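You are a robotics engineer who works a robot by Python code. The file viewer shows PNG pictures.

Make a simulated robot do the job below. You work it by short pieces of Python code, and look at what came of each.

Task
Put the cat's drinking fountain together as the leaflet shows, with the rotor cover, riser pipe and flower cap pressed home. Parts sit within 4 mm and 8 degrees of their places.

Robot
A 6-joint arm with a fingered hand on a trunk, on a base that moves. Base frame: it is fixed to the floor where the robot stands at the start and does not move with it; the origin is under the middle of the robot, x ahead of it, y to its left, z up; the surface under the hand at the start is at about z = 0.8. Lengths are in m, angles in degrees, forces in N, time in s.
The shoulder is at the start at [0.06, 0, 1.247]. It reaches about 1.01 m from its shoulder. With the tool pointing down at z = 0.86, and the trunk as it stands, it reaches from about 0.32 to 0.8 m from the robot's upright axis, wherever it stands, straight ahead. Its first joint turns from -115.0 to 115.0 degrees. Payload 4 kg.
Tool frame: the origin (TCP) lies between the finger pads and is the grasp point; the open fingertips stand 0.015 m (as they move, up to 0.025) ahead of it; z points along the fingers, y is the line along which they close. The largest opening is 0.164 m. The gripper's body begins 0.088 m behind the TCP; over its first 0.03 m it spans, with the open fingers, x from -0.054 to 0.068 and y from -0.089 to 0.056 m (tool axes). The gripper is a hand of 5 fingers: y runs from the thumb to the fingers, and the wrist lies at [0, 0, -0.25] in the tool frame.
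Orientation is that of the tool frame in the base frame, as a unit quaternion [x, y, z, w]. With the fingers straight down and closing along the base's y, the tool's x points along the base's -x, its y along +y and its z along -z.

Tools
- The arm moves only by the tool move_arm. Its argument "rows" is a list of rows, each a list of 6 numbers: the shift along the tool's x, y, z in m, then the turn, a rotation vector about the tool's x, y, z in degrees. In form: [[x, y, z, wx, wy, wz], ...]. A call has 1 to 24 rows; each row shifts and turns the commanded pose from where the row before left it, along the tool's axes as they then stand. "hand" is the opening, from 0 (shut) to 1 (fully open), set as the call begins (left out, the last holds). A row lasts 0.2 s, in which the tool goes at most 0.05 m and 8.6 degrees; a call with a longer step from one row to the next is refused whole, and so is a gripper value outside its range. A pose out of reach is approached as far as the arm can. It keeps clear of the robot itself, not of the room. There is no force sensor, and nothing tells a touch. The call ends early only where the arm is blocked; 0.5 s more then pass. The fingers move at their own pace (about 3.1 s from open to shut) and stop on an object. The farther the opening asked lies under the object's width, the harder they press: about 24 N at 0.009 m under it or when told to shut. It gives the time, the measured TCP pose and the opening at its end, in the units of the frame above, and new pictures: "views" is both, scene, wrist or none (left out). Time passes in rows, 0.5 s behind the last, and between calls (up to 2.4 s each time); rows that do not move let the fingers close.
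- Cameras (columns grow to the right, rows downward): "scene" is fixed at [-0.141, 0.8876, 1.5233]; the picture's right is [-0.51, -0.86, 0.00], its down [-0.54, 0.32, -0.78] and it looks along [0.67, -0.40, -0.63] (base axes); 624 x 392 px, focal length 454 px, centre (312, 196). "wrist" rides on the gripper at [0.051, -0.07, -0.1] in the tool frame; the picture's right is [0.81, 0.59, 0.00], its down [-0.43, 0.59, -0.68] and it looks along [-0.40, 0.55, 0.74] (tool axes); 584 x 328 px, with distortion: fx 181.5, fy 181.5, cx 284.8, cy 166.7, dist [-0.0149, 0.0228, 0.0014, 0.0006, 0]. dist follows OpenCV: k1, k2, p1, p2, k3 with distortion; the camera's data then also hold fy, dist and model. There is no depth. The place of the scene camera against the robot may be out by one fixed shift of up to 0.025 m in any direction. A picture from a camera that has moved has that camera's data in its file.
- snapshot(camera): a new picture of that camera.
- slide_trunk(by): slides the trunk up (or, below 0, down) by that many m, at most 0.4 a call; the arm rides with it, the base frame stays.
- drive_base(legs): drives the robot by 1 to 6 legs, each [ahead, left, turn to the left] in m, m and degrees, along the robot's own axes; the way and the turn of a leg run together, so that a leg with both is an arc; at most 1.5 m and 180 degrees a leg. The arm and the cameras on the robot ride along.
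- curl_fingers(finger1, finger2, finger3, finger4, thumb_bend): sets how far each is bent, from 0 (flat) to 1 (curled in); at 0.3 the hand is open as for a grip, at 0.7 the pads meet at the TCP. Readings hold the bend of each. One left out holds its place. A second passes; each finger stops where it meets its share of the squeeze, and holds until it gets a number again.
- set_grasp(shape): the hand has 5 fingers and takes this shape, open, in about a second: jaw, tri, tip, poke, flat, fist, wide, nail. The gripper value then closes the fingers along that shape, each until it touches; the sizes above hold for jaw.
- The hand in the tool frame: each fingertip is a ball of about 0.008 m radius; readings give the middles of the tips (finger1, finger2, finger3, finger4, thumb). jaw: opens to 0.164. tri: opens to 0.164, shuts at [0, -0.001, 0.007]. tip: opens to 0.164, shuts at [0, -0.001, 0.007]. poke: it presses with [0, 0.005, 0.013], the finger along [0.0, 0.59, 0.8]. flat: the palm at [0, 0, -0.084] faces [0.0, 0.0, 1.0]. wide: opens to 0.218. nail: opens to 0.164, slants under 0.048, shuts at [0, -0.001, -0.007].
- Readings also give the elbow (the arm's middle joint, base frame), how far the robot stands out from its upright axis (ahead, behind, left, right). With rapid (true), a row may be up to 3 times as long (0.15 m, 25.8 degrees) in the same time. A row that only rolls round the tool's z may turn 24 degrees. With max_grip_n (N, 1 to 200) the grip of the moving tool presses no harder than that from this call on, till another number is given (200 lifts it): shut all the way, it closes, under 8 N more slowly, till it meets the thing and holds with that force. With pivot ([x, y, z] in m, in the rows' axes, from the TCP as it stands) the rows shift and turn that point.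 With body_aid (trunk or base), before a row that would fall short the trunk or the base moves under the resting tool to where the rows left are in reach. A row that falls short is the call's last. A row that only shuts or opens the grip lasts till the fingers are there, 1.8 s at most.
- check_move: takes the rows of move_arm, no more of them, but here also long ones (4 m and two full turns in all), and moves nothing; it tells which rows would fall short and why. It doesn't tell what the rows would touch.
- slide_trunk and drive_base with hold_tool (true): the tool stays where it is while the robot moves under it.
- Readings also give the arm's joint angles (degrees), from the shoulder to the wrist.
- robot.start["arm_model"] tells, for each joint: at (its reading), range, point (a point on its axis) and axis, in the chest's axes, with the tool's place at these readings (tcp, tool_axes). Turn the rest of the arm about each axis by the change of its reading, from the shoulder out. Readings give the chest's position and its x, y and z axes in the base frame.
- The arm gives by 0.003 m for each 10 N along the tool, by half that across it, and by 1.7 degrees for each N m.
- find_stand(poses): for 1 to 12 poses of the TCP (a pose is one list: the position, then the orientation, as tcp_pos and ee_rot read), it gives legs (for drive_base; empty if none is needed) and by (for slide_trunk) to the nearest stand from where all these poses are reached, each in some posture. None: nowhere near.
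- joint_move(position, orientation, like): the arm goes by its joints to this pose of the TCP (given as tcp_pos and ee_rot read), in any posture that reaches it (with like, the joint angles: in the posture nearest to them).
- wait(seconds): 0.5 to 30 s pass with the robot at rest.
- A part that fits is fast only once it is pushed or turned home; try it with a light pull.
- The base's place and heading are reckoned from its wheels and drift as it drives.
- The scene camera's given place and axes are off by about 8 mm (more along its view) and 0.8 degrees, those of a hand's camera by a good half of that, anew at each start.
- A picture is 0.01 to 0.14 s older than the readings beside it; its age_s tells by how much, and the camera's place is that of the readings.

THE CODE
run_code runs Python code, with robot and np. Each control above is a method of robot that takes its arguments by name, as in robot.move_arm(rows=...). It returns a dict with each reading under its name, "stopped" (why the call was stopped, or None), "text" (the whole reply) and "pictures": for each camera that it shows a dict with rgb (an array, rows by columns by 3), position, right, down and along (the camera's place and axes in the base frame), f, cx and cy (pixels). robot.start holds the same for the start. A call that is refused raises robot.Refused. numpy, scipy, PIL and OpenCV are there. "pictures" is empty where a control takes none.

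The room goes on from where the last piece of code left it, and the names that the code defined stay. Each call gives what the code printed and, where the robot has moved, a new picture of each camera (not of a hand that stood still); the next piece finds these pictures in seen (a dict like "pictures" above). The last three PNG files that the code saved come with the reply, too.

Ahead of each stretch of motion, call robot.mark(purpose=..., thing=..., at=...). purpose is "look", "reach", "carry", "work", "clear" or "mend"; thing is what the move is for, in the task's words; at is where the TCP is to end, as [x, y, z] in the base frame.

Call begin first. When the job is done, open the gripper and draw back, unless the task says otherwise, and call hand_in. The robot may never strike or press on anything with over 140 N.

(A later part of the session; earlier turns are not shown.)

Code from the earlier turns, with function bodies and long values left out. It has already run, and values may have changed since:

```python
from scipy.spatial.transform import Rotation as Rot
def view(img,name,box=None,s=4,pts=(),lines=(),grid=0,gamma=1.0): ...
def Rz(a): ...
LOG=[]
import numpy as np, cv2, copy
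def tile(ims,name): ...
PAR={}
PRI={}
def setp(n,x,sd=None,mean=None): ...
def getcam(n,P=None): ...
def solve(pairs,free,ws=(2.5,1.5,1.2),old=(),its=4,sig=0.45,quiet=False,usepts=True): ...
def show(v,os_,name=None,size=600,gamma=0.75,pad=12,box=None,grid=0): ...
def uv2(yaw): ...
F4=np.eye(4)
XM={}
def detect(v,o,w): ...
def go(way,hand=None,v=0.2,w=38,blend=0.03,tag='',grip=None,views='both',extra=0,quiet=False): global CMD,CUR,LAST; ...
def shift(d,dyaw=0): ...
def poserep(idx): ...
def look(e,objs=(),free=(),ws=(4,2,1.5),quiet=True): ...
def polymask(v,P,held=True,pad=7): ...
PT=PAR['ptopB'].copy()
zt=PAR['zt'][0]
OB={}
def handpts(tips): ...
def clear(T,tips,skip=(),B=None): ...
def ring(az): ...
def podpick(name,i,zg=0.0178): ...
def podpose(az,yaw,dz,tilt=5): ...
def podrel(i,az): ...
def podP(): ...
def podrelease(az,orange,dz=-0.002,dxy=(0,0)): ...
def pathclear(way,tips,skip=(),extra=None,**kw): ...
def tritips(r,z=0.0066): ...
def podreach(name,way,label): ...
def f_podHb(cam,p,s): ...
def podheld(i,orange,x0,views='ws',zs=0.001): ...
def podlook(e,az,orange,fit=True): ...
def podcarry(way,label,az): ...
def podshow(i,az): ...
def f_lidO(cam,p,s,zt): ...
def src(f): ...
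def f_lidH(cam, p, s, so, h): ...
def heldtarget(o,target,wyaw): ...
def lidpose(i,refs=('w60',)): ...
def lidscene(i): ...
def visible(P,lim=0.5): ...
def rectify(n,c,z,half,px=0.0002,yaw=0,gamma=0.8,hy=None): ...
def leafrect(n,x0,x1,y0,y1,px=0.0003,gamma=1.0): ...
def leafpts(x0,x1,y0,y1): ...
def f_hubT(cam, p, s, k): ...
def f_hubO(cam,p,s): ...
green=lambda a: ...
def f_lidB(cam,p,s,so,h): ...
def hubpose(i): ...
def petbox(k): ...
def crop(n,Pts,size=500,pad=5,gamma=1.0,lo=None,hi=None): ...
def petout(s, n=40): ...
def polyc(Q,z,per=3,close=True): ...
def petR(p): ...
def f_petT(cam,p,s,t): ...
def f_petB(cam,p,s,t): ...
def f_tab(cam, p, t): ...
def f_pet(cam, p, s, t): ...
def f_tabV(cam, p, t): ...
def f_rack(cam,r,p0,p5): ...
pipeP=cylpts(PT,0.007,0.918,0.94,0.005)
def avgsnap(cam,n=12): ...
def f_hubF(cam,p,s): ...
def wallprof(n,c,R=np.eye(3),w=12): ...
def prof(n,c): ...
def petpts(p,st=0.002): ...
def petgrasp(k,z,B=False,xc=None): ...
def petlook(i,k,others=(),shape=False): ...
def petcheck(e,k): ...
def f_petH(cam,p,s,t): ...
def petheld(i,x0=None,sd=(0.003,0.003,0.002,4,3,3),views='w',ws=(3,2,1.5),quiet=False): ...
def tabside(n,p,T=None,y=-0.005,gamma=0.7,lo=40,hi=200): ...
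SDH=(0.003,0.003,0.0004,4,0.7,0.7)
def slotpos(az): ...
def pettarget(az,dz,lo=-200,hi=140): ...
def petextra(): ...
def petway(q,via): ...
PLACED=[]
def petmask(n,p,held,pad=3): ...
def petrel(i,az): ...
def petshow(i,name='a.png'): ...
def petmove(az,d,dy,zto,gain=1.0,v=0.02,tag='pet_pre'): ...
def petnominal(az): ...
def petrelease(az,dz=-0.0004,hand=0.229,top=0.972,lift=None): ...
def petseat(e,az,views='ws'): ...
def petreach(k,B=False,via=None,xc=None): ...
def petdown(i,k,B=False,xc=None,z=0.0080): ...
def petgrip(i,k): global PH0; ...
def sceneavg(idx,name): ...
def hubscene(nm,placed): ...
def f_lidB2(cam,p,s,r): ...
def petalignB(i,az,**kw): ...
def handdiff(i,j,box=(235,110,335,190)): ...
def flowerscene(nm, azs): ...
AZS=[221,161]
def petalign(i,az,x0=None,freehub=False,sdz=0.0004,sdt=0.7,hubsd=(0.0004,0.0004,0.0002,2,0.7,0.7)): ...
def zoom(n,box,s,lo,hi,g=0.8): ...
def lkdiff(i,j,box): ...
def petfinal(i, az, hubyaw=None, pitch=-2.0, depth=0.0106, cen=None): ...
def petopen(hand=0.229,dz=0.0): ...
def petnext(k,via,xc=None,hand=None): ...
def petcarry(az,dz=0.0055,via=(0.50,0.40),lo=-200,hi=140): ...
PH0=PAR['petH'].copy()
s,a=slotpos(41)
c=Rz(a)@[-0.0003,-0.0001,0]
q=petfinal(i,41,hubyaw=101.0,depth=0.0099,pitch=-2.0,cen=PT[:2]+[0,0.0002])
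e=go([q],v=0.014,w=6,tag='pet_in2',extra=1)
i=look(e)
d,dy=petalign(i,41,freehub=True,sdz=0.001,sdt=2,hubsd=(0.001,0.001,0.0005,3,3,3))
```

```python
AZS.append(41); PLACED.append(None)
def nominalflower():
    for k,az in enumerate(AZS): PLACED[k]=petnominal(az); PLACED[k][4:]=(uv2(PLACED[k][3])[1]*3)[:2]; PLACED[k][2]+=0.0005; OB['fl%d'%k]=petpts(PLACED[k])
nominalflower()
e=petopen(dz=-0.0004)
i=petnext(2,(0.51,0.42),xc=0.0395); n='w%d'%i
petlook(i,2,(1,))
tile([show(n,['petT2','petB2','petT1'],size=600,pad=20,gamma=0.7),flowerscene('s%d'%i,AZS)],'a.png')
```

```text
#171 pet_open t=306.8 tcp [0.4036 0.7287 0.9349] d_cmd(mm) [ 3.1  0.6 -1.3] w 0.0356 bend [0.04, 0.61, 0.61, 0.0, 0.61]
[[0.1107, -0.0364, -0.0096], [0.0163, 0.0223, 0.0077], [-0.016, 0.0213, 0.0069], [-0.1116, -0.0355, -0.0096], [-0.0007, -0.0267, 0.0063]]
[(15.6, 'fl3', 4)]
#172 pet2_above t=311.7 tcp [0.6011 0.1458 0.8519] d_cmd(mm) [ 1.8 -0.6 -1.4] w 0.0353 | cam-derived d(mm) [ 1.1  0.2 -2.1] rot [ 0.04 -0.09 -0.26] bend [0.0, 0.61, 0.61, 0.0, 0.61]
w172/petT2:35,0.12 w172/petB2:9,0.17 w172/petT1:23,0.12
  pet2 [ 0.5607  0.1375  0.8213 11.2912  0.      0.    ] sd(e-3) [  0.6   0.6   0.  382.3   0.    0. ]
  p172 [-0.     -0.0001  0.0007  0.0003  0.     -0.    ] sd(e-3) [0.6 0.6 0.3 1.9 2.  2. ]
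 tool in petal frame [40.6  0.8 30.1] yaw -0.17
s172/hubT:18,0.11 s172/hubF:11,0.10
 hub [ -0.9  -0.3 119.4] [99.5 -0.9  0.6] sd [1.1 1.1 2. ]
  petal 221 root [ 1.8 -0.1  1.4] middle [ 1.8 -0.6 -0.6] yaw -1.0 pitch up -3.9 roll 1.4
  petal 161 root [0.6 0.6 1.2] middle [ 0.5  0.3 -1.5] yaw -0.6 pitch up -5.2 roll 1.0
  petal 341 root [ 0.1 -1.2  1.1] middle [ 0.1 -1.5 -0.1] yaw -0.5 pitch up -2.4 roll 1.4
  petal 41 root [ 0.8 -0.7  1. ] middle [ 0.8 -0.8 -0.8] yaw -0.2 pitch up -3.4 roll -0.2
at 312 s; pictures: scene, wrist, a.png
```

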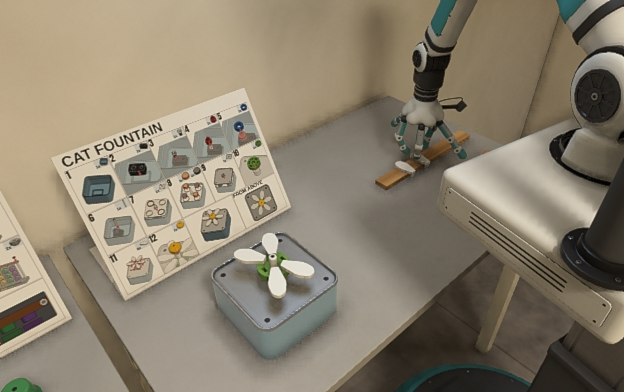

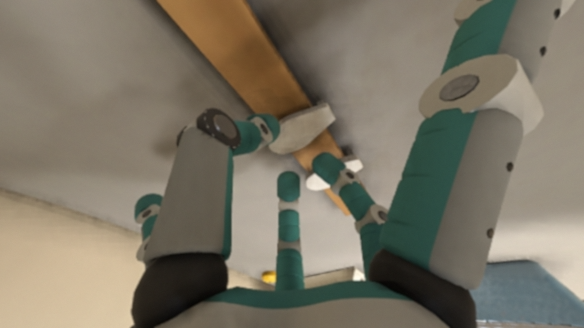

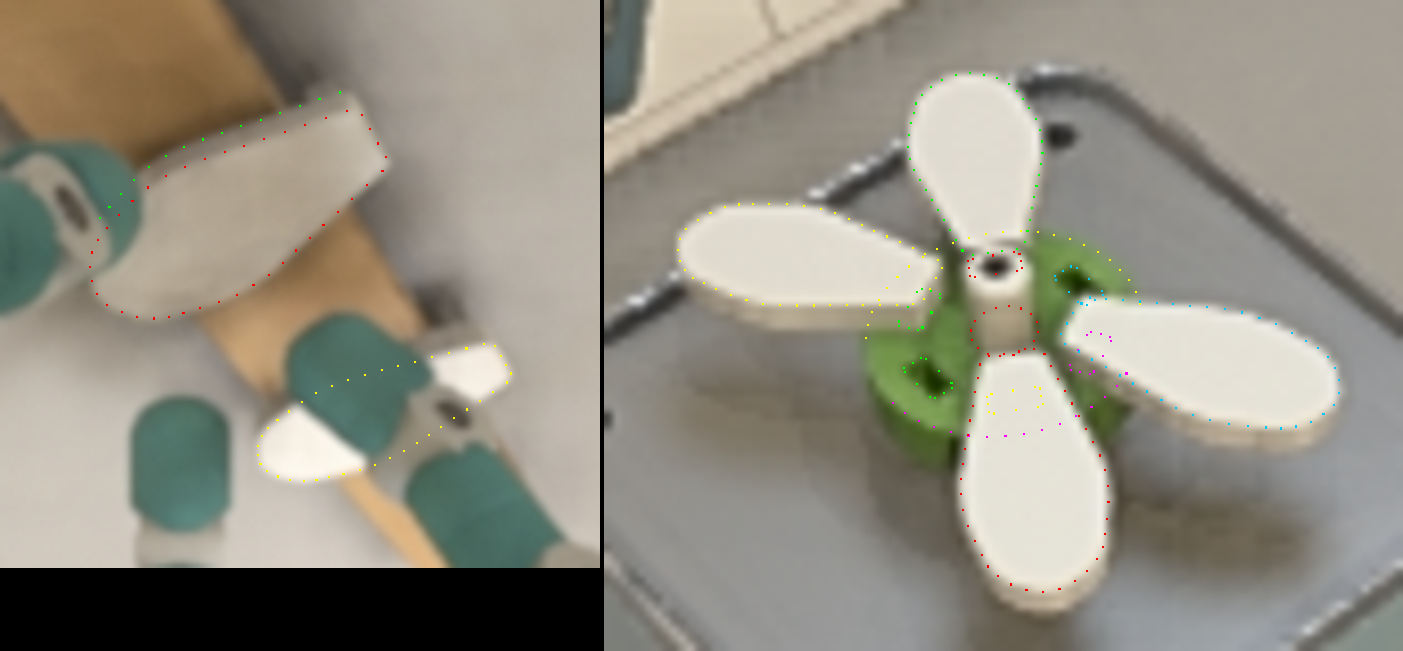

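```python
PAR['hubW'][:]=[PT[0]-0.0008,PT[1]-0.0002,zt+0.1197,100.6,0,0]
i=petdown(i,2,xc=0.0395); n='w%d'%i
tile([show(n,['petT2','petB2'],size=700,pad=30,gamma=0.7)],'a.png')
# room for the hand at the slot, gripping and opened
setp('petH',[-0.0395,-0.0008,-0.0086,0,0,0],SDH)
for pitch in (0,-2):
    a=280.6; u,v=uv2(a); Rw=Rot.from_rotvec(-v*pitch,degrees=True).as_matrix()@Rz(a); P_=np.r_[PAR['hubW'][:2],0.9205]+u*0.0199-Rw@(PAR['petH'][:3]+[0.0054,0,-0.0078])
    T=np.eye(4); T[:3,:3]=Rw; T[:3,3]=P_; T=T@np.linalg.inv(F4)
    for r_ in (0.0222,0.025,0.0268):
        tp=tritips(r_); tp[0]=[0.091,-0.029,0.005]; tp[3]=[-0.091,-0.029,0.005]; B=handpts(tp)
        print(pitch,r_,[(int(f),clear(T,None,['hub','lid','basin'],B[B[:,4]==f])[:2]) for f in (0,1,2,4)])
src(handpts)
```

```text
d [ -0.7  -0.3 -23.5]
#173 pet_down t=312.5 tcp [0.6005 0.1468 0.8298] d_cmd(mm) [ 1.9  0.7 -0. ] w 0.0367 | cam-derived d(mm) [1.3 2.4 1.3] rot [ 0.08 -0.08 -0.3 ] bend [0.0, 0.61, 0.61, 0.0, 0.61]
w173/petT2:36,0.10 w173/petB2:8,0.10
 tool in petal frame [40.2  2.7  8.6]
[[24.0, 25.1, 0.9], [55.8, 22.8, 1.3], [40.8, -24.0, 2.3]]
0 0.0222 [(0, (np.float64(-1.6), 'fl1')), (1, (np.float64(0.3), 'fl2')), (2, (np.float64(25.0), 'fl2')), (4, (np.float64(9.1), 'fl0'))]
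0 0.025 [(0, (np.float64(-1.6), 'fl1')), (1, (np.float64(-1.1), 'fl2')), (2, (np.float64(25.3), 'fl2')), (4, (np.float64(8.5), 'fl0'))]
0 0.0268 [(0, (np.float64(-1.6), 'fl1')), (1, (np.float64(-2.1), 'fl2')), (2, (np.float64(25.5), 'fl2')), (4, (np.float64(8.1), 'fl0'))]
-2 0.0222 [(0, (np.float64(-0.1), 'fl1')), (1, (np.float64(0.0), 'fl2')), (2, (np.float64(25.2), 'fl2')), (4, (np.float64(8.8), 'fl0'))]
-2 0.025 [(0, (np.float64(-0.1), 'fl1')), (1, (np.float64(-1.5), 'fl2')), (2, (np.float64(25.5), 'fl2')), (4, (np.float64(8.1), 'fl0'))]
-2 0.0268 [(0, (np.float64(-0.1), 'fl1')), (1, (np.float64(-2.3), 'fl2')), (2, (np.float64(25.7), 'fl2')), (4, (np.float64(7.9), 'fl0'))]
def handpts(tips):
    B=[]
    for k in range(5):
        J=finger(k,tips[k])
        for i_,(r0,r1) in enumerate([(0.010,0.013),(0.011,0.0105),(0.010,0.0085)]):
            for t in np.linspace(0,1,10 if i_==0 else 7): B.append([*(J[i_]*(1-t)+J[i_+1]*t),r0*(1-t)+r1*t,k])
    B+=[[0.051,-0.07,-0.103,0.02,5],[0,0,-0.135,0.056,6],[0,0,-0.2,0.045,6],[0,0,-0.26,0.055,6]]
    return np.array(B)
at 313 s; pictures: scene, wrist, a.png
```

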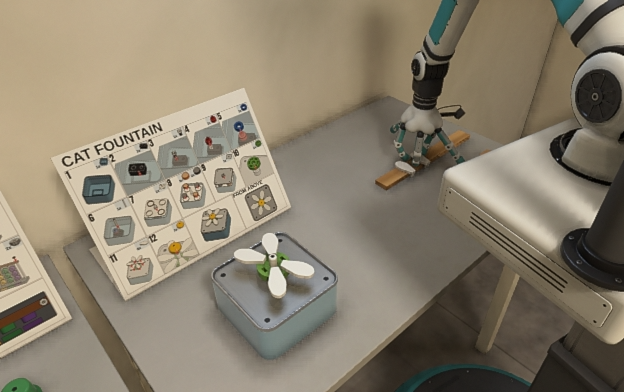

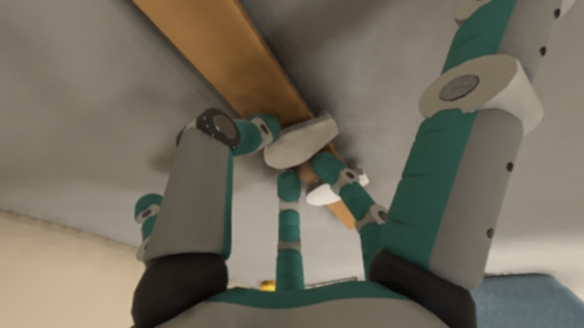

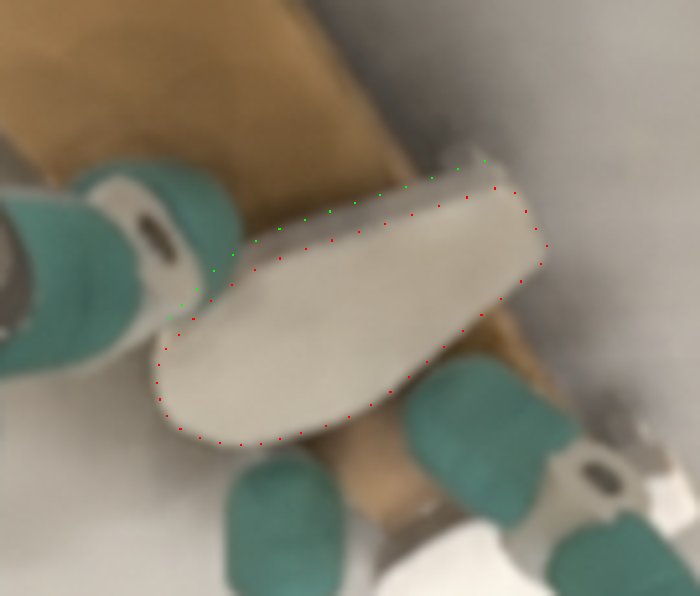

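```python
ERR=np.array([0.0016,0.0004,-0.0010])
j=petgrip(i,2)
i=petcarry(281,via=(0.50,0.40))
d,dy=petalign(i,281,freehub=True,hubsd=(0.0005,0.0005,0.0003,2,1,1)); petshow(i)
tile([zoom('w%d'%k,(306,104,342,140),11,20,200) for k in (i,)],'b.png')
```

```text
PH0 [-40.2  -2.9  -8.6] [ 0.2 -0.1  0.1]
#174 pet_grip t=313.6 tcp [0.6005 0.1471 0.8297] d_cmd(mm) [ 1.9  1.  -0.1] w 0.0298 | cam-derived d(mm) [2.5 1.8 0.4] rot [-0.   -0.15 -0.23] bend [0.08, 0.63, 0.64, 0.1, 0.62]
[[0.0121, 0.0181, 0.0061], [-0.012, 0.0169, 0.0063], [0.0, -0.0228, 0.0053]]
w174/petHT:25,0.14
 petH [-40.8  -2.2  -8.4] [ 1.2 -0.1 -0.5] grip point [-2.8 -1.4 -8.1] sd [0.2 0.3 0.4] [0.5 0.6 0.4]
[(10.7, 'rack', 7), (10.4, 'pipe', 7), (5.1, 'fl0', 7)]
#175 pet_over t=318.1 tcp [0.3739 0.6382 0.9525] d_cmd(mm) [ 2.1  0.6 -0.9] w 0.0295 | cam-derived d(mm) [ 2.1  0.5 -0.2] rot [ 0.18  0.3  -0.33] bend [0.19, 0.63, 0.64, 0.27, 0.63]
w175/hubT:11,0.21 w175/hubF:6,0.08 w175/lidB:16,0.17 s175/hubT:0,0.00 s175/hubF:1,0.11
 petH [-40.4  -2.9  -8.5] [2.3 0.4 0. ] hub [ -0.6  -0.1 119.7] [101.8  -0.3   0.3]
175 [-0.7 -0.1 -0.6] [ 0.01  0.   -0.01] | [-0.7 -0.2 -0. ] [-0.03  0.11 -0.07] | [ 1.4  0.4 -0.9] [ 0.19  0.3  -0.34]
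 tab bottom minus slot (out, ccw, up) [ 0.11 -1.26  5.56] yaw -0.5 pitch up -0.7 roll 0.3
at 318 s; pictures: scene, wrist, a.png, b.png
```

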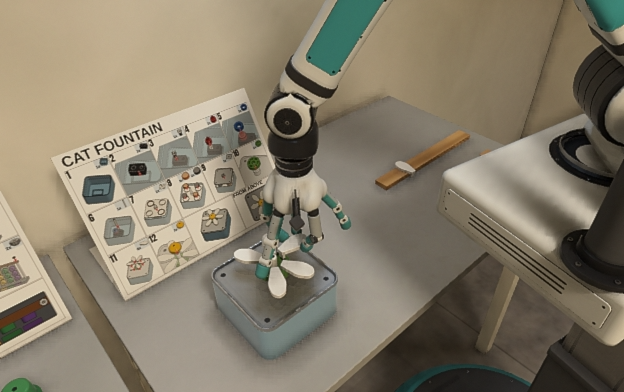

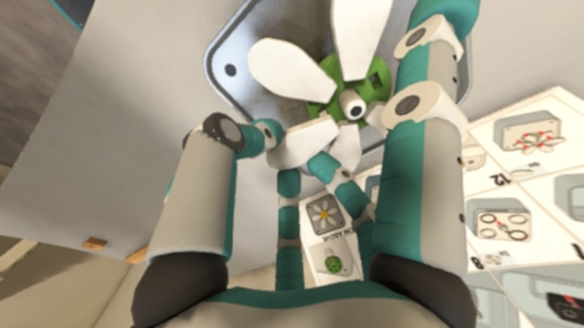

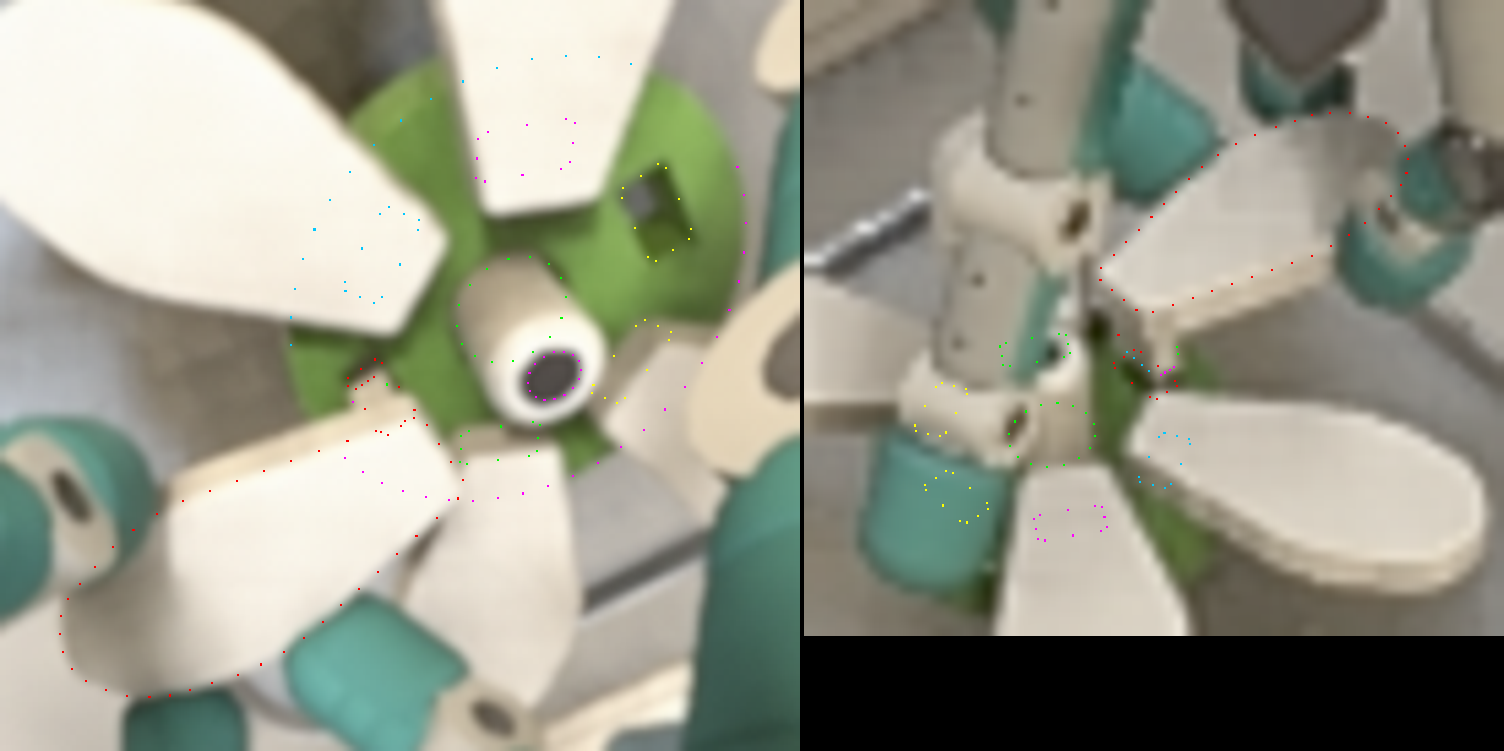

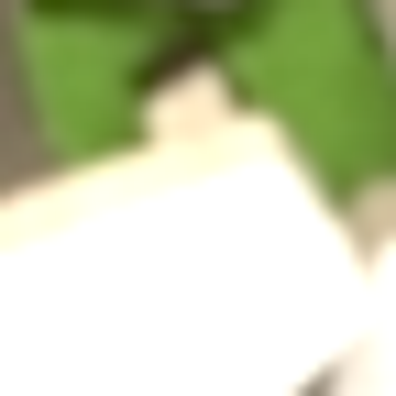

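```python
def petalign(i,az,x0=None,freehub=False,sdz=0.0004,sdt=0.7,hubsd=(0.0004,0.0004,0.0002,2,0.7,0.7),pad=2,hub0=None):
    n='w%d'%i; s='s%d'%i; x0=PH0 if x0 is None else x0
    PRI['p%d'%i]=(np.zeros(6),np.array([0.001]*3+[0.002]*3))
    if hub0 is not None: PAR['hubW']=np.array(hub0,float)
    for it,ws in enumerate([(3,2),(1.5,1.2)]):
        for v_ in (n,s): XM.pop(v_,None)
        PRI['petH']=(np.array(x0),np.array([0.003,0.003,sdz,4,sdt,sdt]))
        solve([(n,'petHT')],['petH'],ws=(2,1.5),quiet=True)
        if it: detect(s,'petHT',1.5)
        detect(n,'ptopB',ws[0])
        for v_ in (n,s):
            m=polymask(v_,pipeP,False,pad=3)|petmask(v_,PAR['petH'],True,pad if it else 4)
            for p in PLACED: m|=petmask(v_,p,False,3 if it else 5)
            XM[v_]=m
        prs_=[(n,'hubT'),(n,'hubF'),(n,'lidB')]+([(s,'hubT'),(s,'hubF')] if freehub else [])
        free=['p%d'%i,'petH']+(['hubW'] if freehub else [])
        if freehub and it==0: PRI['hubW']=(PAR['hubW'].copy(),np.array(hubsd))
        SD=solve(prs_,free,ws=ws,old=[(n,'petHT'),(n,'ptopB')]+([(s,'petHT')] if it else []),quiet=it==0)
    p=PAR['petH']; print(' petH',(p[:3]*1e3).round(1),p[3:].round(1),'hub',((PAR['hubW'][:3]-[*PT[:2],zt])*1e3).round(1),PAR['hubW'][3:].round(1)); poserep([i])
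    return petrel(i,az)
H0=[PT[0]-0.0008,PT[1]-0.0002,zt+0.1197,100.6,0,0]; HS0=(0.0003,0.0003,0.0002,0.6,0.4,0.4)
d,dy=petalign(i,281,freehub=True,hubsd=HS0,hub0=H0)
def tabzoom(i,name='b.png'):
    n='w%d'%i; c=getcam(n); tile([show(n,['hubT','tabH'],size=500,box=(308,104,344,140),gamma=1.0),view(c.rgb,None,(308,104,344,140),500/36),show('s%d'%i,['hubT','tabH','petHT'],size=500,box=(255,245,300,290),gamma=0.9)],name)
tabzoom(i)
```

```text
w175/hubT:17,0.27 w175/hubF:6,0.19 w175/lidB:16,0.13 s175/hubT:2,0.08 s175/hubF:2,0.05
 petH [-40.4  -2.9  -8.5] [2.3 0.4 0. ] hub [ -1.   -0.2 119.7] [100.4   0.1  -0.1]
175 [-0.6 -0.1 -0.7] [-0.    0.03 -0.02] | [-0.6 -0.2 -0.1] [-0.05  0.13 -0.08] | [ 1.5  0.4 -0.9] [ 0.18  0.32 -0.35]
 tab bottom minus slot (out, ccw, up) [ 0.13 -0.27  5.59] yaw 0.9 pitch up -0.7 roll 0.3
at 318 s; pictures: b.png
```

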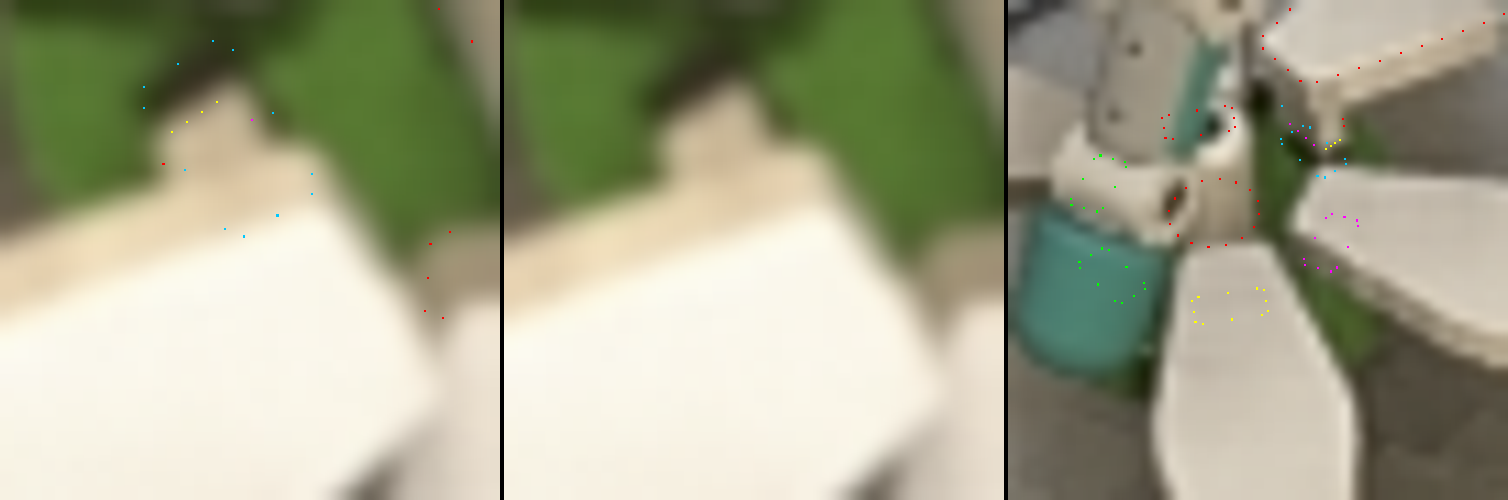

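```python
PH0=PAR['petH'].copy(); PH0[4:]*=0.5; H0=PAR['hubW'].copy()
e=petmove(281,d,0,0.0012,0.8,v=0.015)
i=look(e); d,dy=petalign(i,281,freehub=True,hubsd=HS0,hub0=H0); tabzoom(i)
```

```text
#176 pet_pre t=318.8 tcp [0.3725 0.6378 0.948 ] d_cmd(mm) [ 0.5  0.1 -1. ] w 0.0295 | cam-derived d(mm) [ 1.8  0.3 -0.5] rot [ 0.13  0.31 -0.26] bend [0.19, 0.63, 0.64, 0.27, 0.63]
w176/hubT:13,0.26 w176/hubF:3,0.10 w176/lidB:16,0.18 s176/hubT:0,0.00 s176/hubF:1,0.01
 petH [-40.4  -3.   -8.4] [ 2.3  0.7 -0.1] hub [ -1.1  -0.2 119.7] [100.2   0.2  -0.2]
176 [-0.2  0.1 -0.8] [ 0.01  0.02 -0.04] | [ 1.1  0.4 -0.4] [-0.09  0.13 -0.03] | [ 1.6  0.5 -1.3] [ 0.14  0.32 -0.29]
 tab bottom minus slot (out, ccw, up) [0.1  0.21 0.88] yaw 1.1 pitch up -0.6 roll 0.5
at 319 s; pictures: scene, wrist, b.png
```

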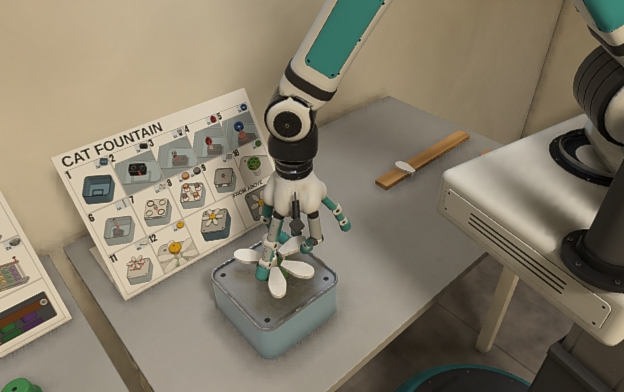

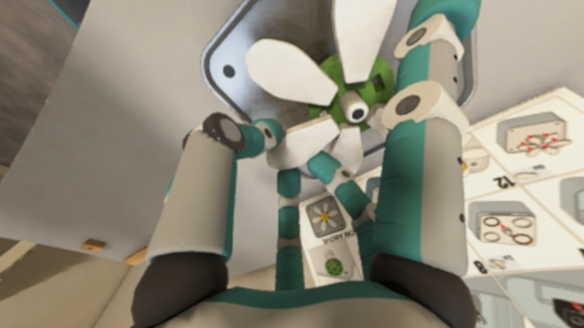

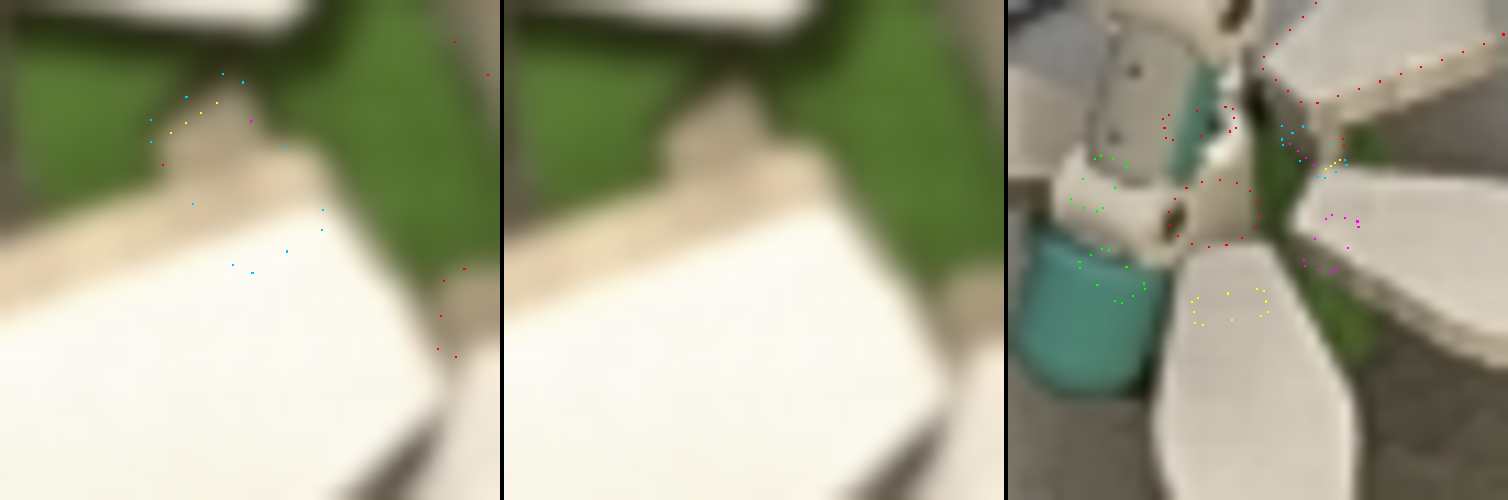

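```python
e=go([shift([0,0,-0.0042])],v=0.012,tag='pet_in1',extra=1); e['contact']=True
i=look(e); d,dy=petalign(i,281,freehub=True,sdz=0.001,sdt=2,hubsd=(0.0007,0.0007,0.0004,2,2,2),hub0=H0); petshow(i)
```

```text
#177 pet_in1 t=319.5 tcp [0.3736 0.6383 0.9445] d_cmd(mm) [ 1.6  0.6 -0.3] w 0.0295 | cam-derived d(mm) [2.4 1.8 1.3] rot [ 0.14  0.24 -0.27] bend [0.19, 0.63, 0.64, 0.27, 0.63]
w177/hubT:12,0.27 w177/hubF:2,0.24 w177/lidB:17,0.24 s177/hubT:0,0.00 s177/hubF:0,0.00
 petH [-40.3  -2.1  -7.4] [0.2 0.6 0.1] hub [ -1.2   0.4 119.8] [100.3   1.2  -1.1]
177 [-0.4 -1.  -1.6] [ 0.01 -0.   -0.01] | [ 0.4  0.2 -0. ] [-0.07  0.05 -0.01] | [ 2.   0.7 -0.3] [ 0.15  0.24 -0.28]
 tab bottom minus slot (out, ccw, up) [ 0.63  1.39 -1.06] yaw -1.0 pitch up -0.7 roll 0.5
at 320 s; pictures: scene, wrist, a.png
```

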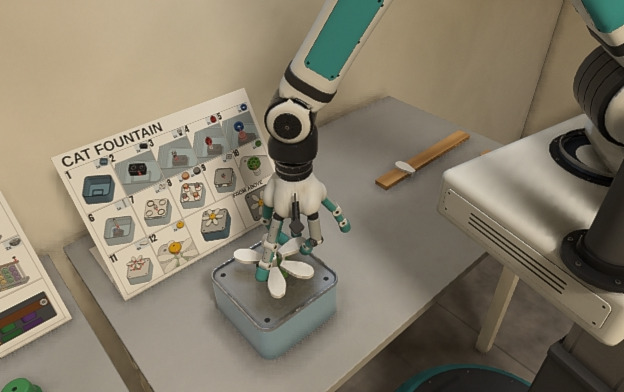

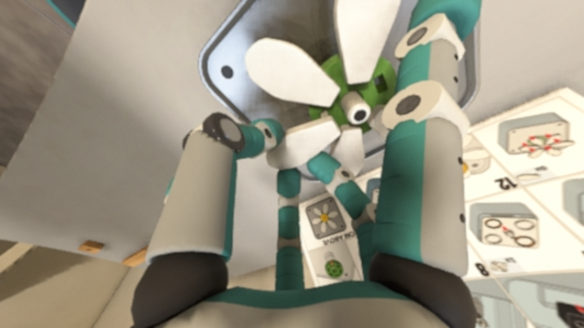

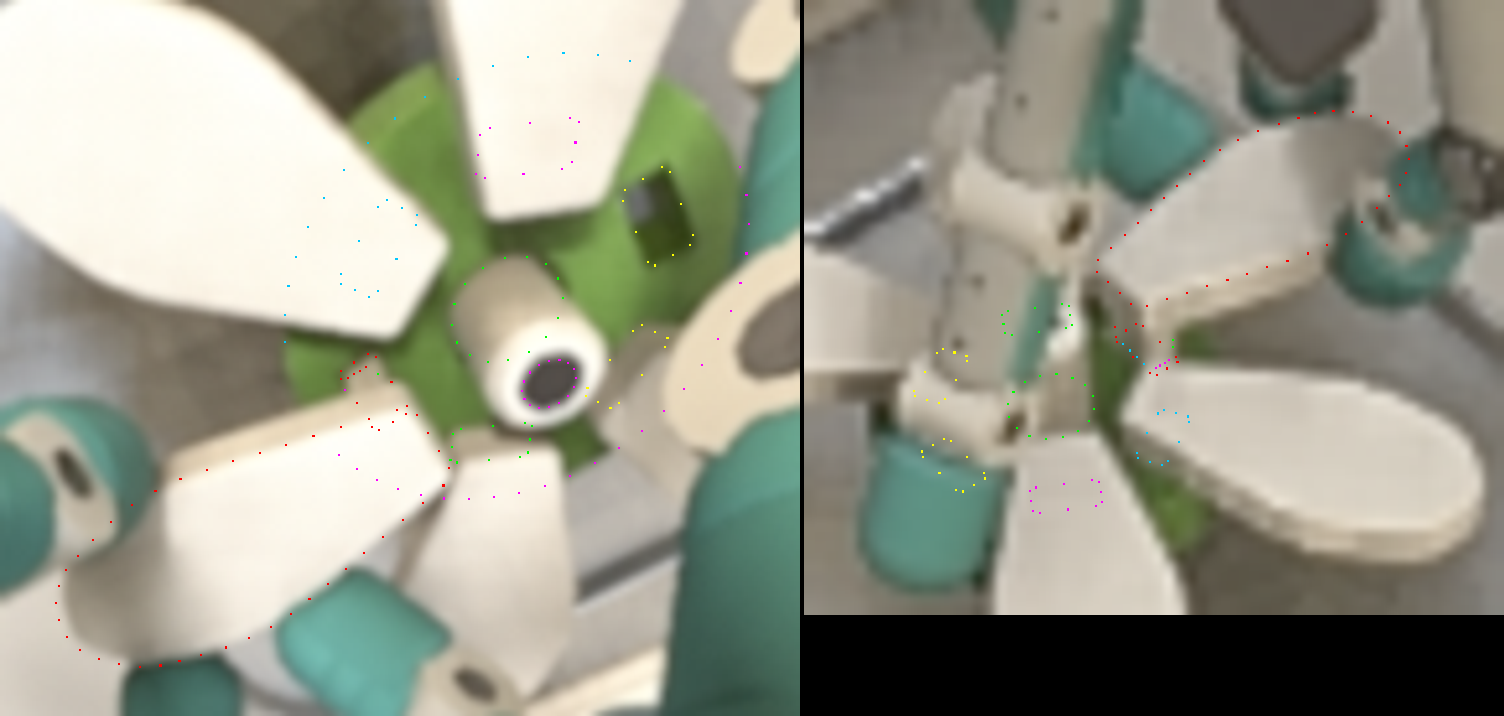

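```python
def blink(i,j,box=(255,100,350,182),s=8):
    a=np.asarray(getcam('w%d'%i).rgb,float); b=np.asarray(getcam('w%d'%j).rgb,float); x0,y0,x1,y1=box
    ga=a.mean(-1); gb=b.mean(-1); gb=gb*ga[y0:y1,x0:x1].mean()/gb[y0:y1,x0:x1].mean()
    return view(np.clip(np.stack([ga,gb,gb],-1),0,255).astype(np.uint8),None,box,s)
tile([blink(176,177),view(getcam('w177').rgb,None,(255,100,350,182),8)],'a.png'); tabzoom(i)
print(LOG[176]['r']['fingertips'],LOG[177]['r']['fingertips'])
```

```text
[[0.0961, -0.0323, 0.0022], [0.0121, 0.0181, 0.0061], [-0.0116, 0.0158, 0.0065], [-0.089, -0.0299, 0.0049], [0.0, -0.0228, 0.0053]] [[0.0961, -0.0323, 0.0022], [0.0121, 0.0181, 0.0061], [-0.0116, 0.0158, 0.0065], [-0.089, -0.0299, 0.0049], [0.0, -0.0228, 0.0053]]
at 320 s; pictures: a.png, b.png
```

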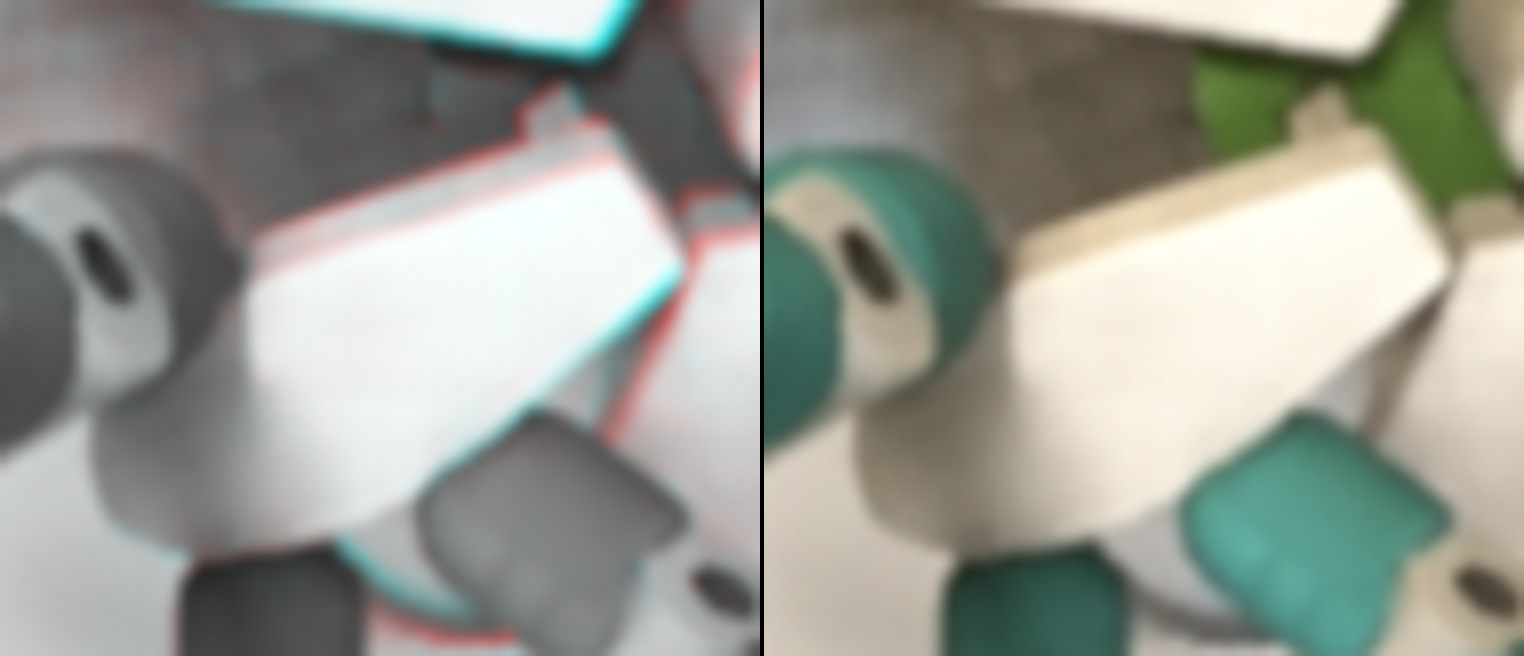

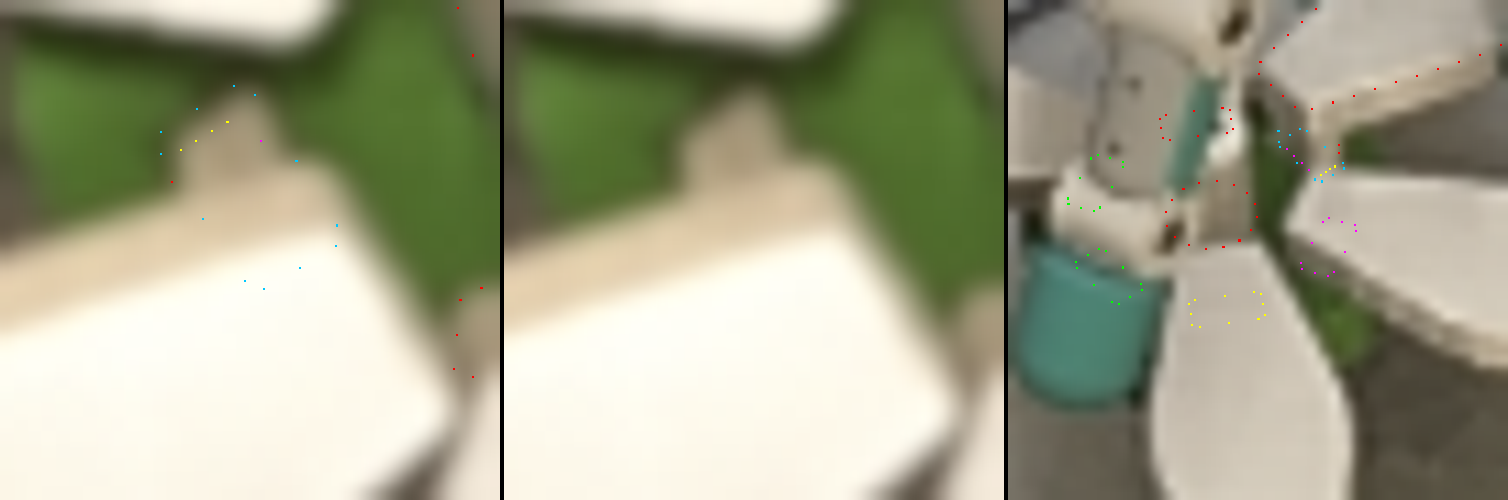

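```python
s,a=slotpos(281); c=Rz(a)@[0,-0.0010,0.0003]
e=go([shift(c)],v=0.004,tag='pet_in1b',extra=1); e['contact']=True
X1=np.array([-0.0404,-0.0028,-0.0072,2.0,1.0,1.8])
i=look(e); d,dy=petalign(i,281,x0=X1,freehub=True,sdz=0.001,sdt=1.5,hubsd=(0.0007,0.0007,0.0004,2,2,2))
tile([blink(176,i),blink(177,i)],'a.png'); tabzoom(i)
```

```text
#178 pet_in1b t=320.2 tcp [0.3736 0.6372 0.9451] d_cmd(mm) [ 2.6 -0.4  0. ] w 0.0294 | cam-derived d(mm) [2.4 2.4 1.3] rot [ 0.22  0.28 -0.26] bend [0.19, 0.63, 0.64, 0.27, 0.63]
w178/hubT:14,0.22 w178/hubF:3,0.10 w178/lidB:17,0.24 s178/hubT:0,0.00 s178/hubF:0,0.00
 petH [-40.4  -2.6  -6.9] [1.6 1.3 1.7] hub [ -1.3   0.8 119.7] [99.3  1.2 -1.3]
178 [-0.5 -1.6 -1.5] [ 0.03  0.01 -0.02] | [-0.7  1.1 -0.2] [0.02 0.1  0.15] | [ 1.9  0.8 -0.2] [ 0.25  0.29 -0.27]
 tab bottom minus slot (out, ccw, up) [ 0.31  0.48 -0.09] yaw 1.4 pitch up -2.4 roll 1.3
at 320 s; pictures: scene, wrist, a.png, b.png
```

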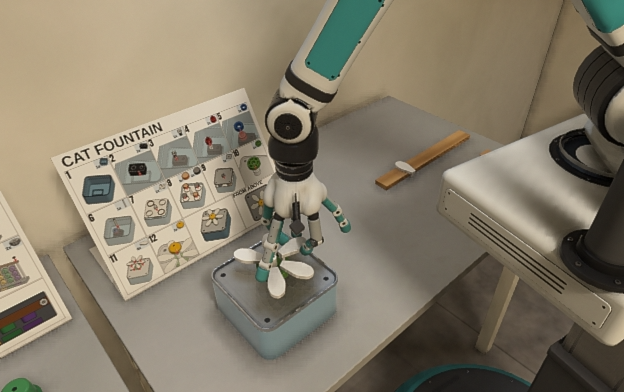

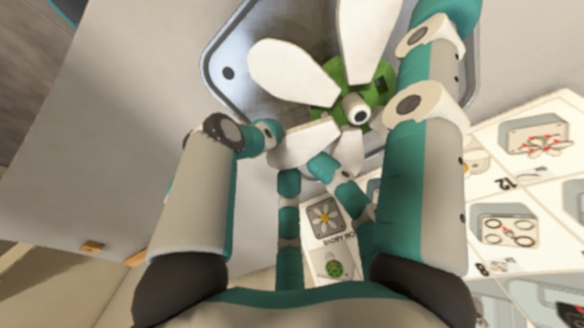

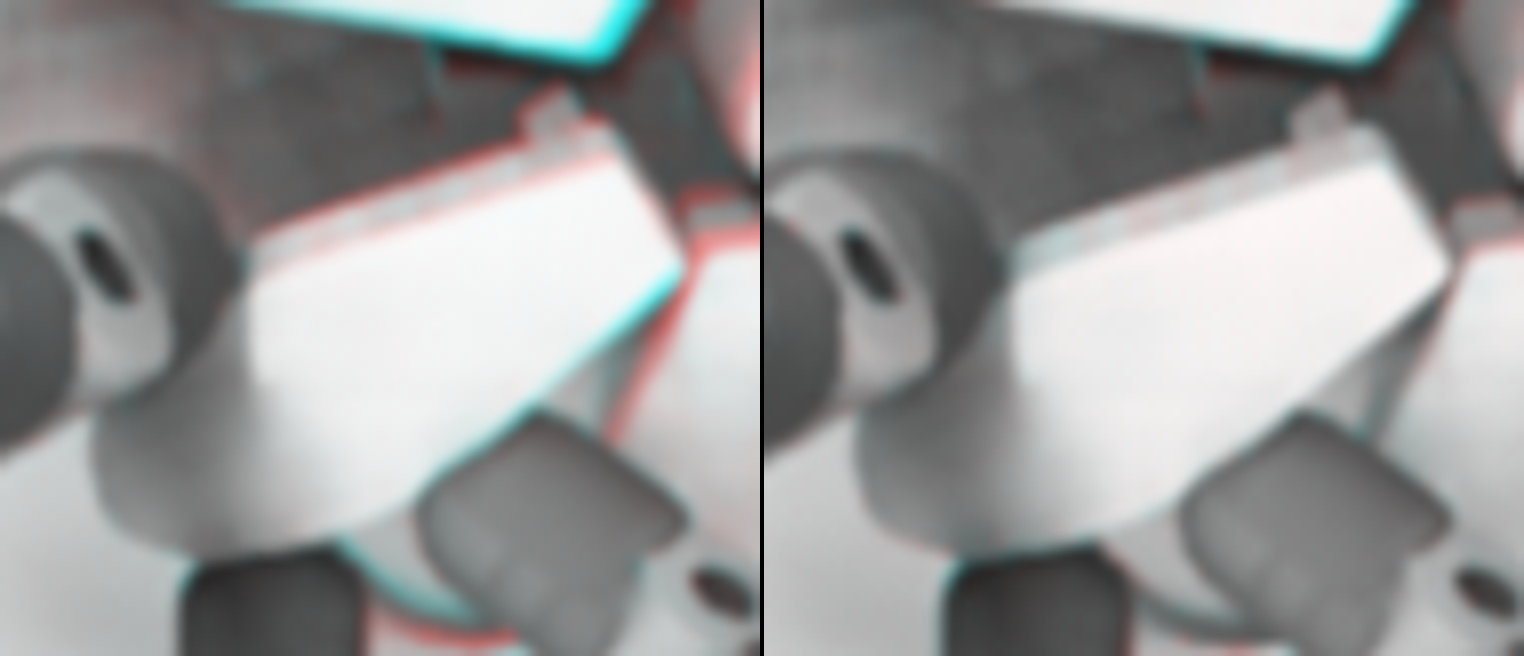

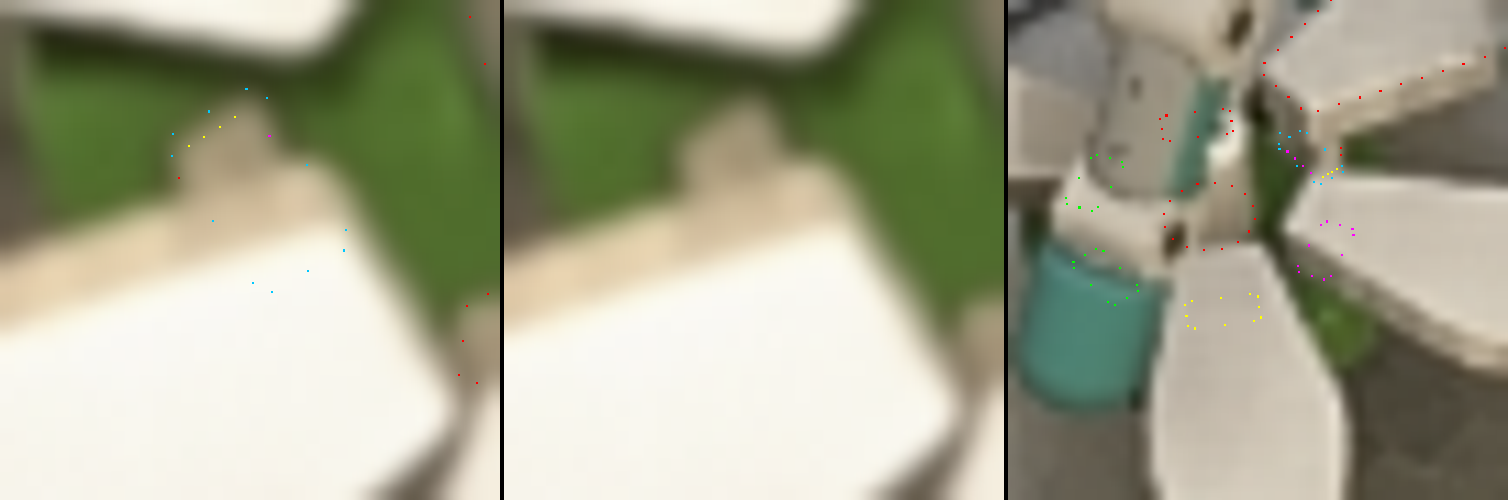

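```python
X1=PAR['petH'].copy()
s,a=slotpos(281); c=Rz(a)@[-0.0003,-0.0006,0]
e=go([shift(c),shift(c+[0,0,-0.002])],v=0.004,blend=0.0002,tag='pet_in1c',extra=1); e['contact']=True
i=look(e); d,dy=petalign(i,281,x0=X1,freehub=True,sdz=0.001,sdt=1.5,hubsd=(0.0007,0.0007,0.0004,2,2,2))
tile([blink(178,i),view(getcam('w%d'%i).rgb,None,(255,100,350,182),8)],'a.png'); tabzoom(i)
```

```text
#179 pet_in1c t=321.5 tcp [0.3726 0.639  0.9426] d_cmd(mm) [ 2.2  1.2 -0.5] w 0.0294 | cam-derived d(mm) [2.7 1.1 1.6] rot [ 0.1   0.17 -0.27] bend [0.19, 0.63, 0.64, 0.27, 0.63]
w179/hubT:7,0.53 w179/hubF:3,0.02 w179/lidB:16,0.21 s179/hubT:0,0.00 s179/hubF:0,0.00
 petH [-40.3  -2.8  -8.1] [2.6 1.2 1.4] hub [ -2.    0.5 119.6] [100.9   0.4  -2.6]
179 [-1.  -0.3 -2.8] [ 0.06  0.06 -0.1 ] | [-0.6 -0.4 -0.8] [-0.05 -0.12 -0.1 ] | [ 1.7  0.8 -1.2] [ 0.16  0.24 -0.37]
 tab bottom minus slot (out, ccw, up) [-0.1  -0.14 -4.62] yaw 0.7 pitch up -2.0 roll 1.2
at 322 s; pictures: scene, wrist, a.png, b.png
```

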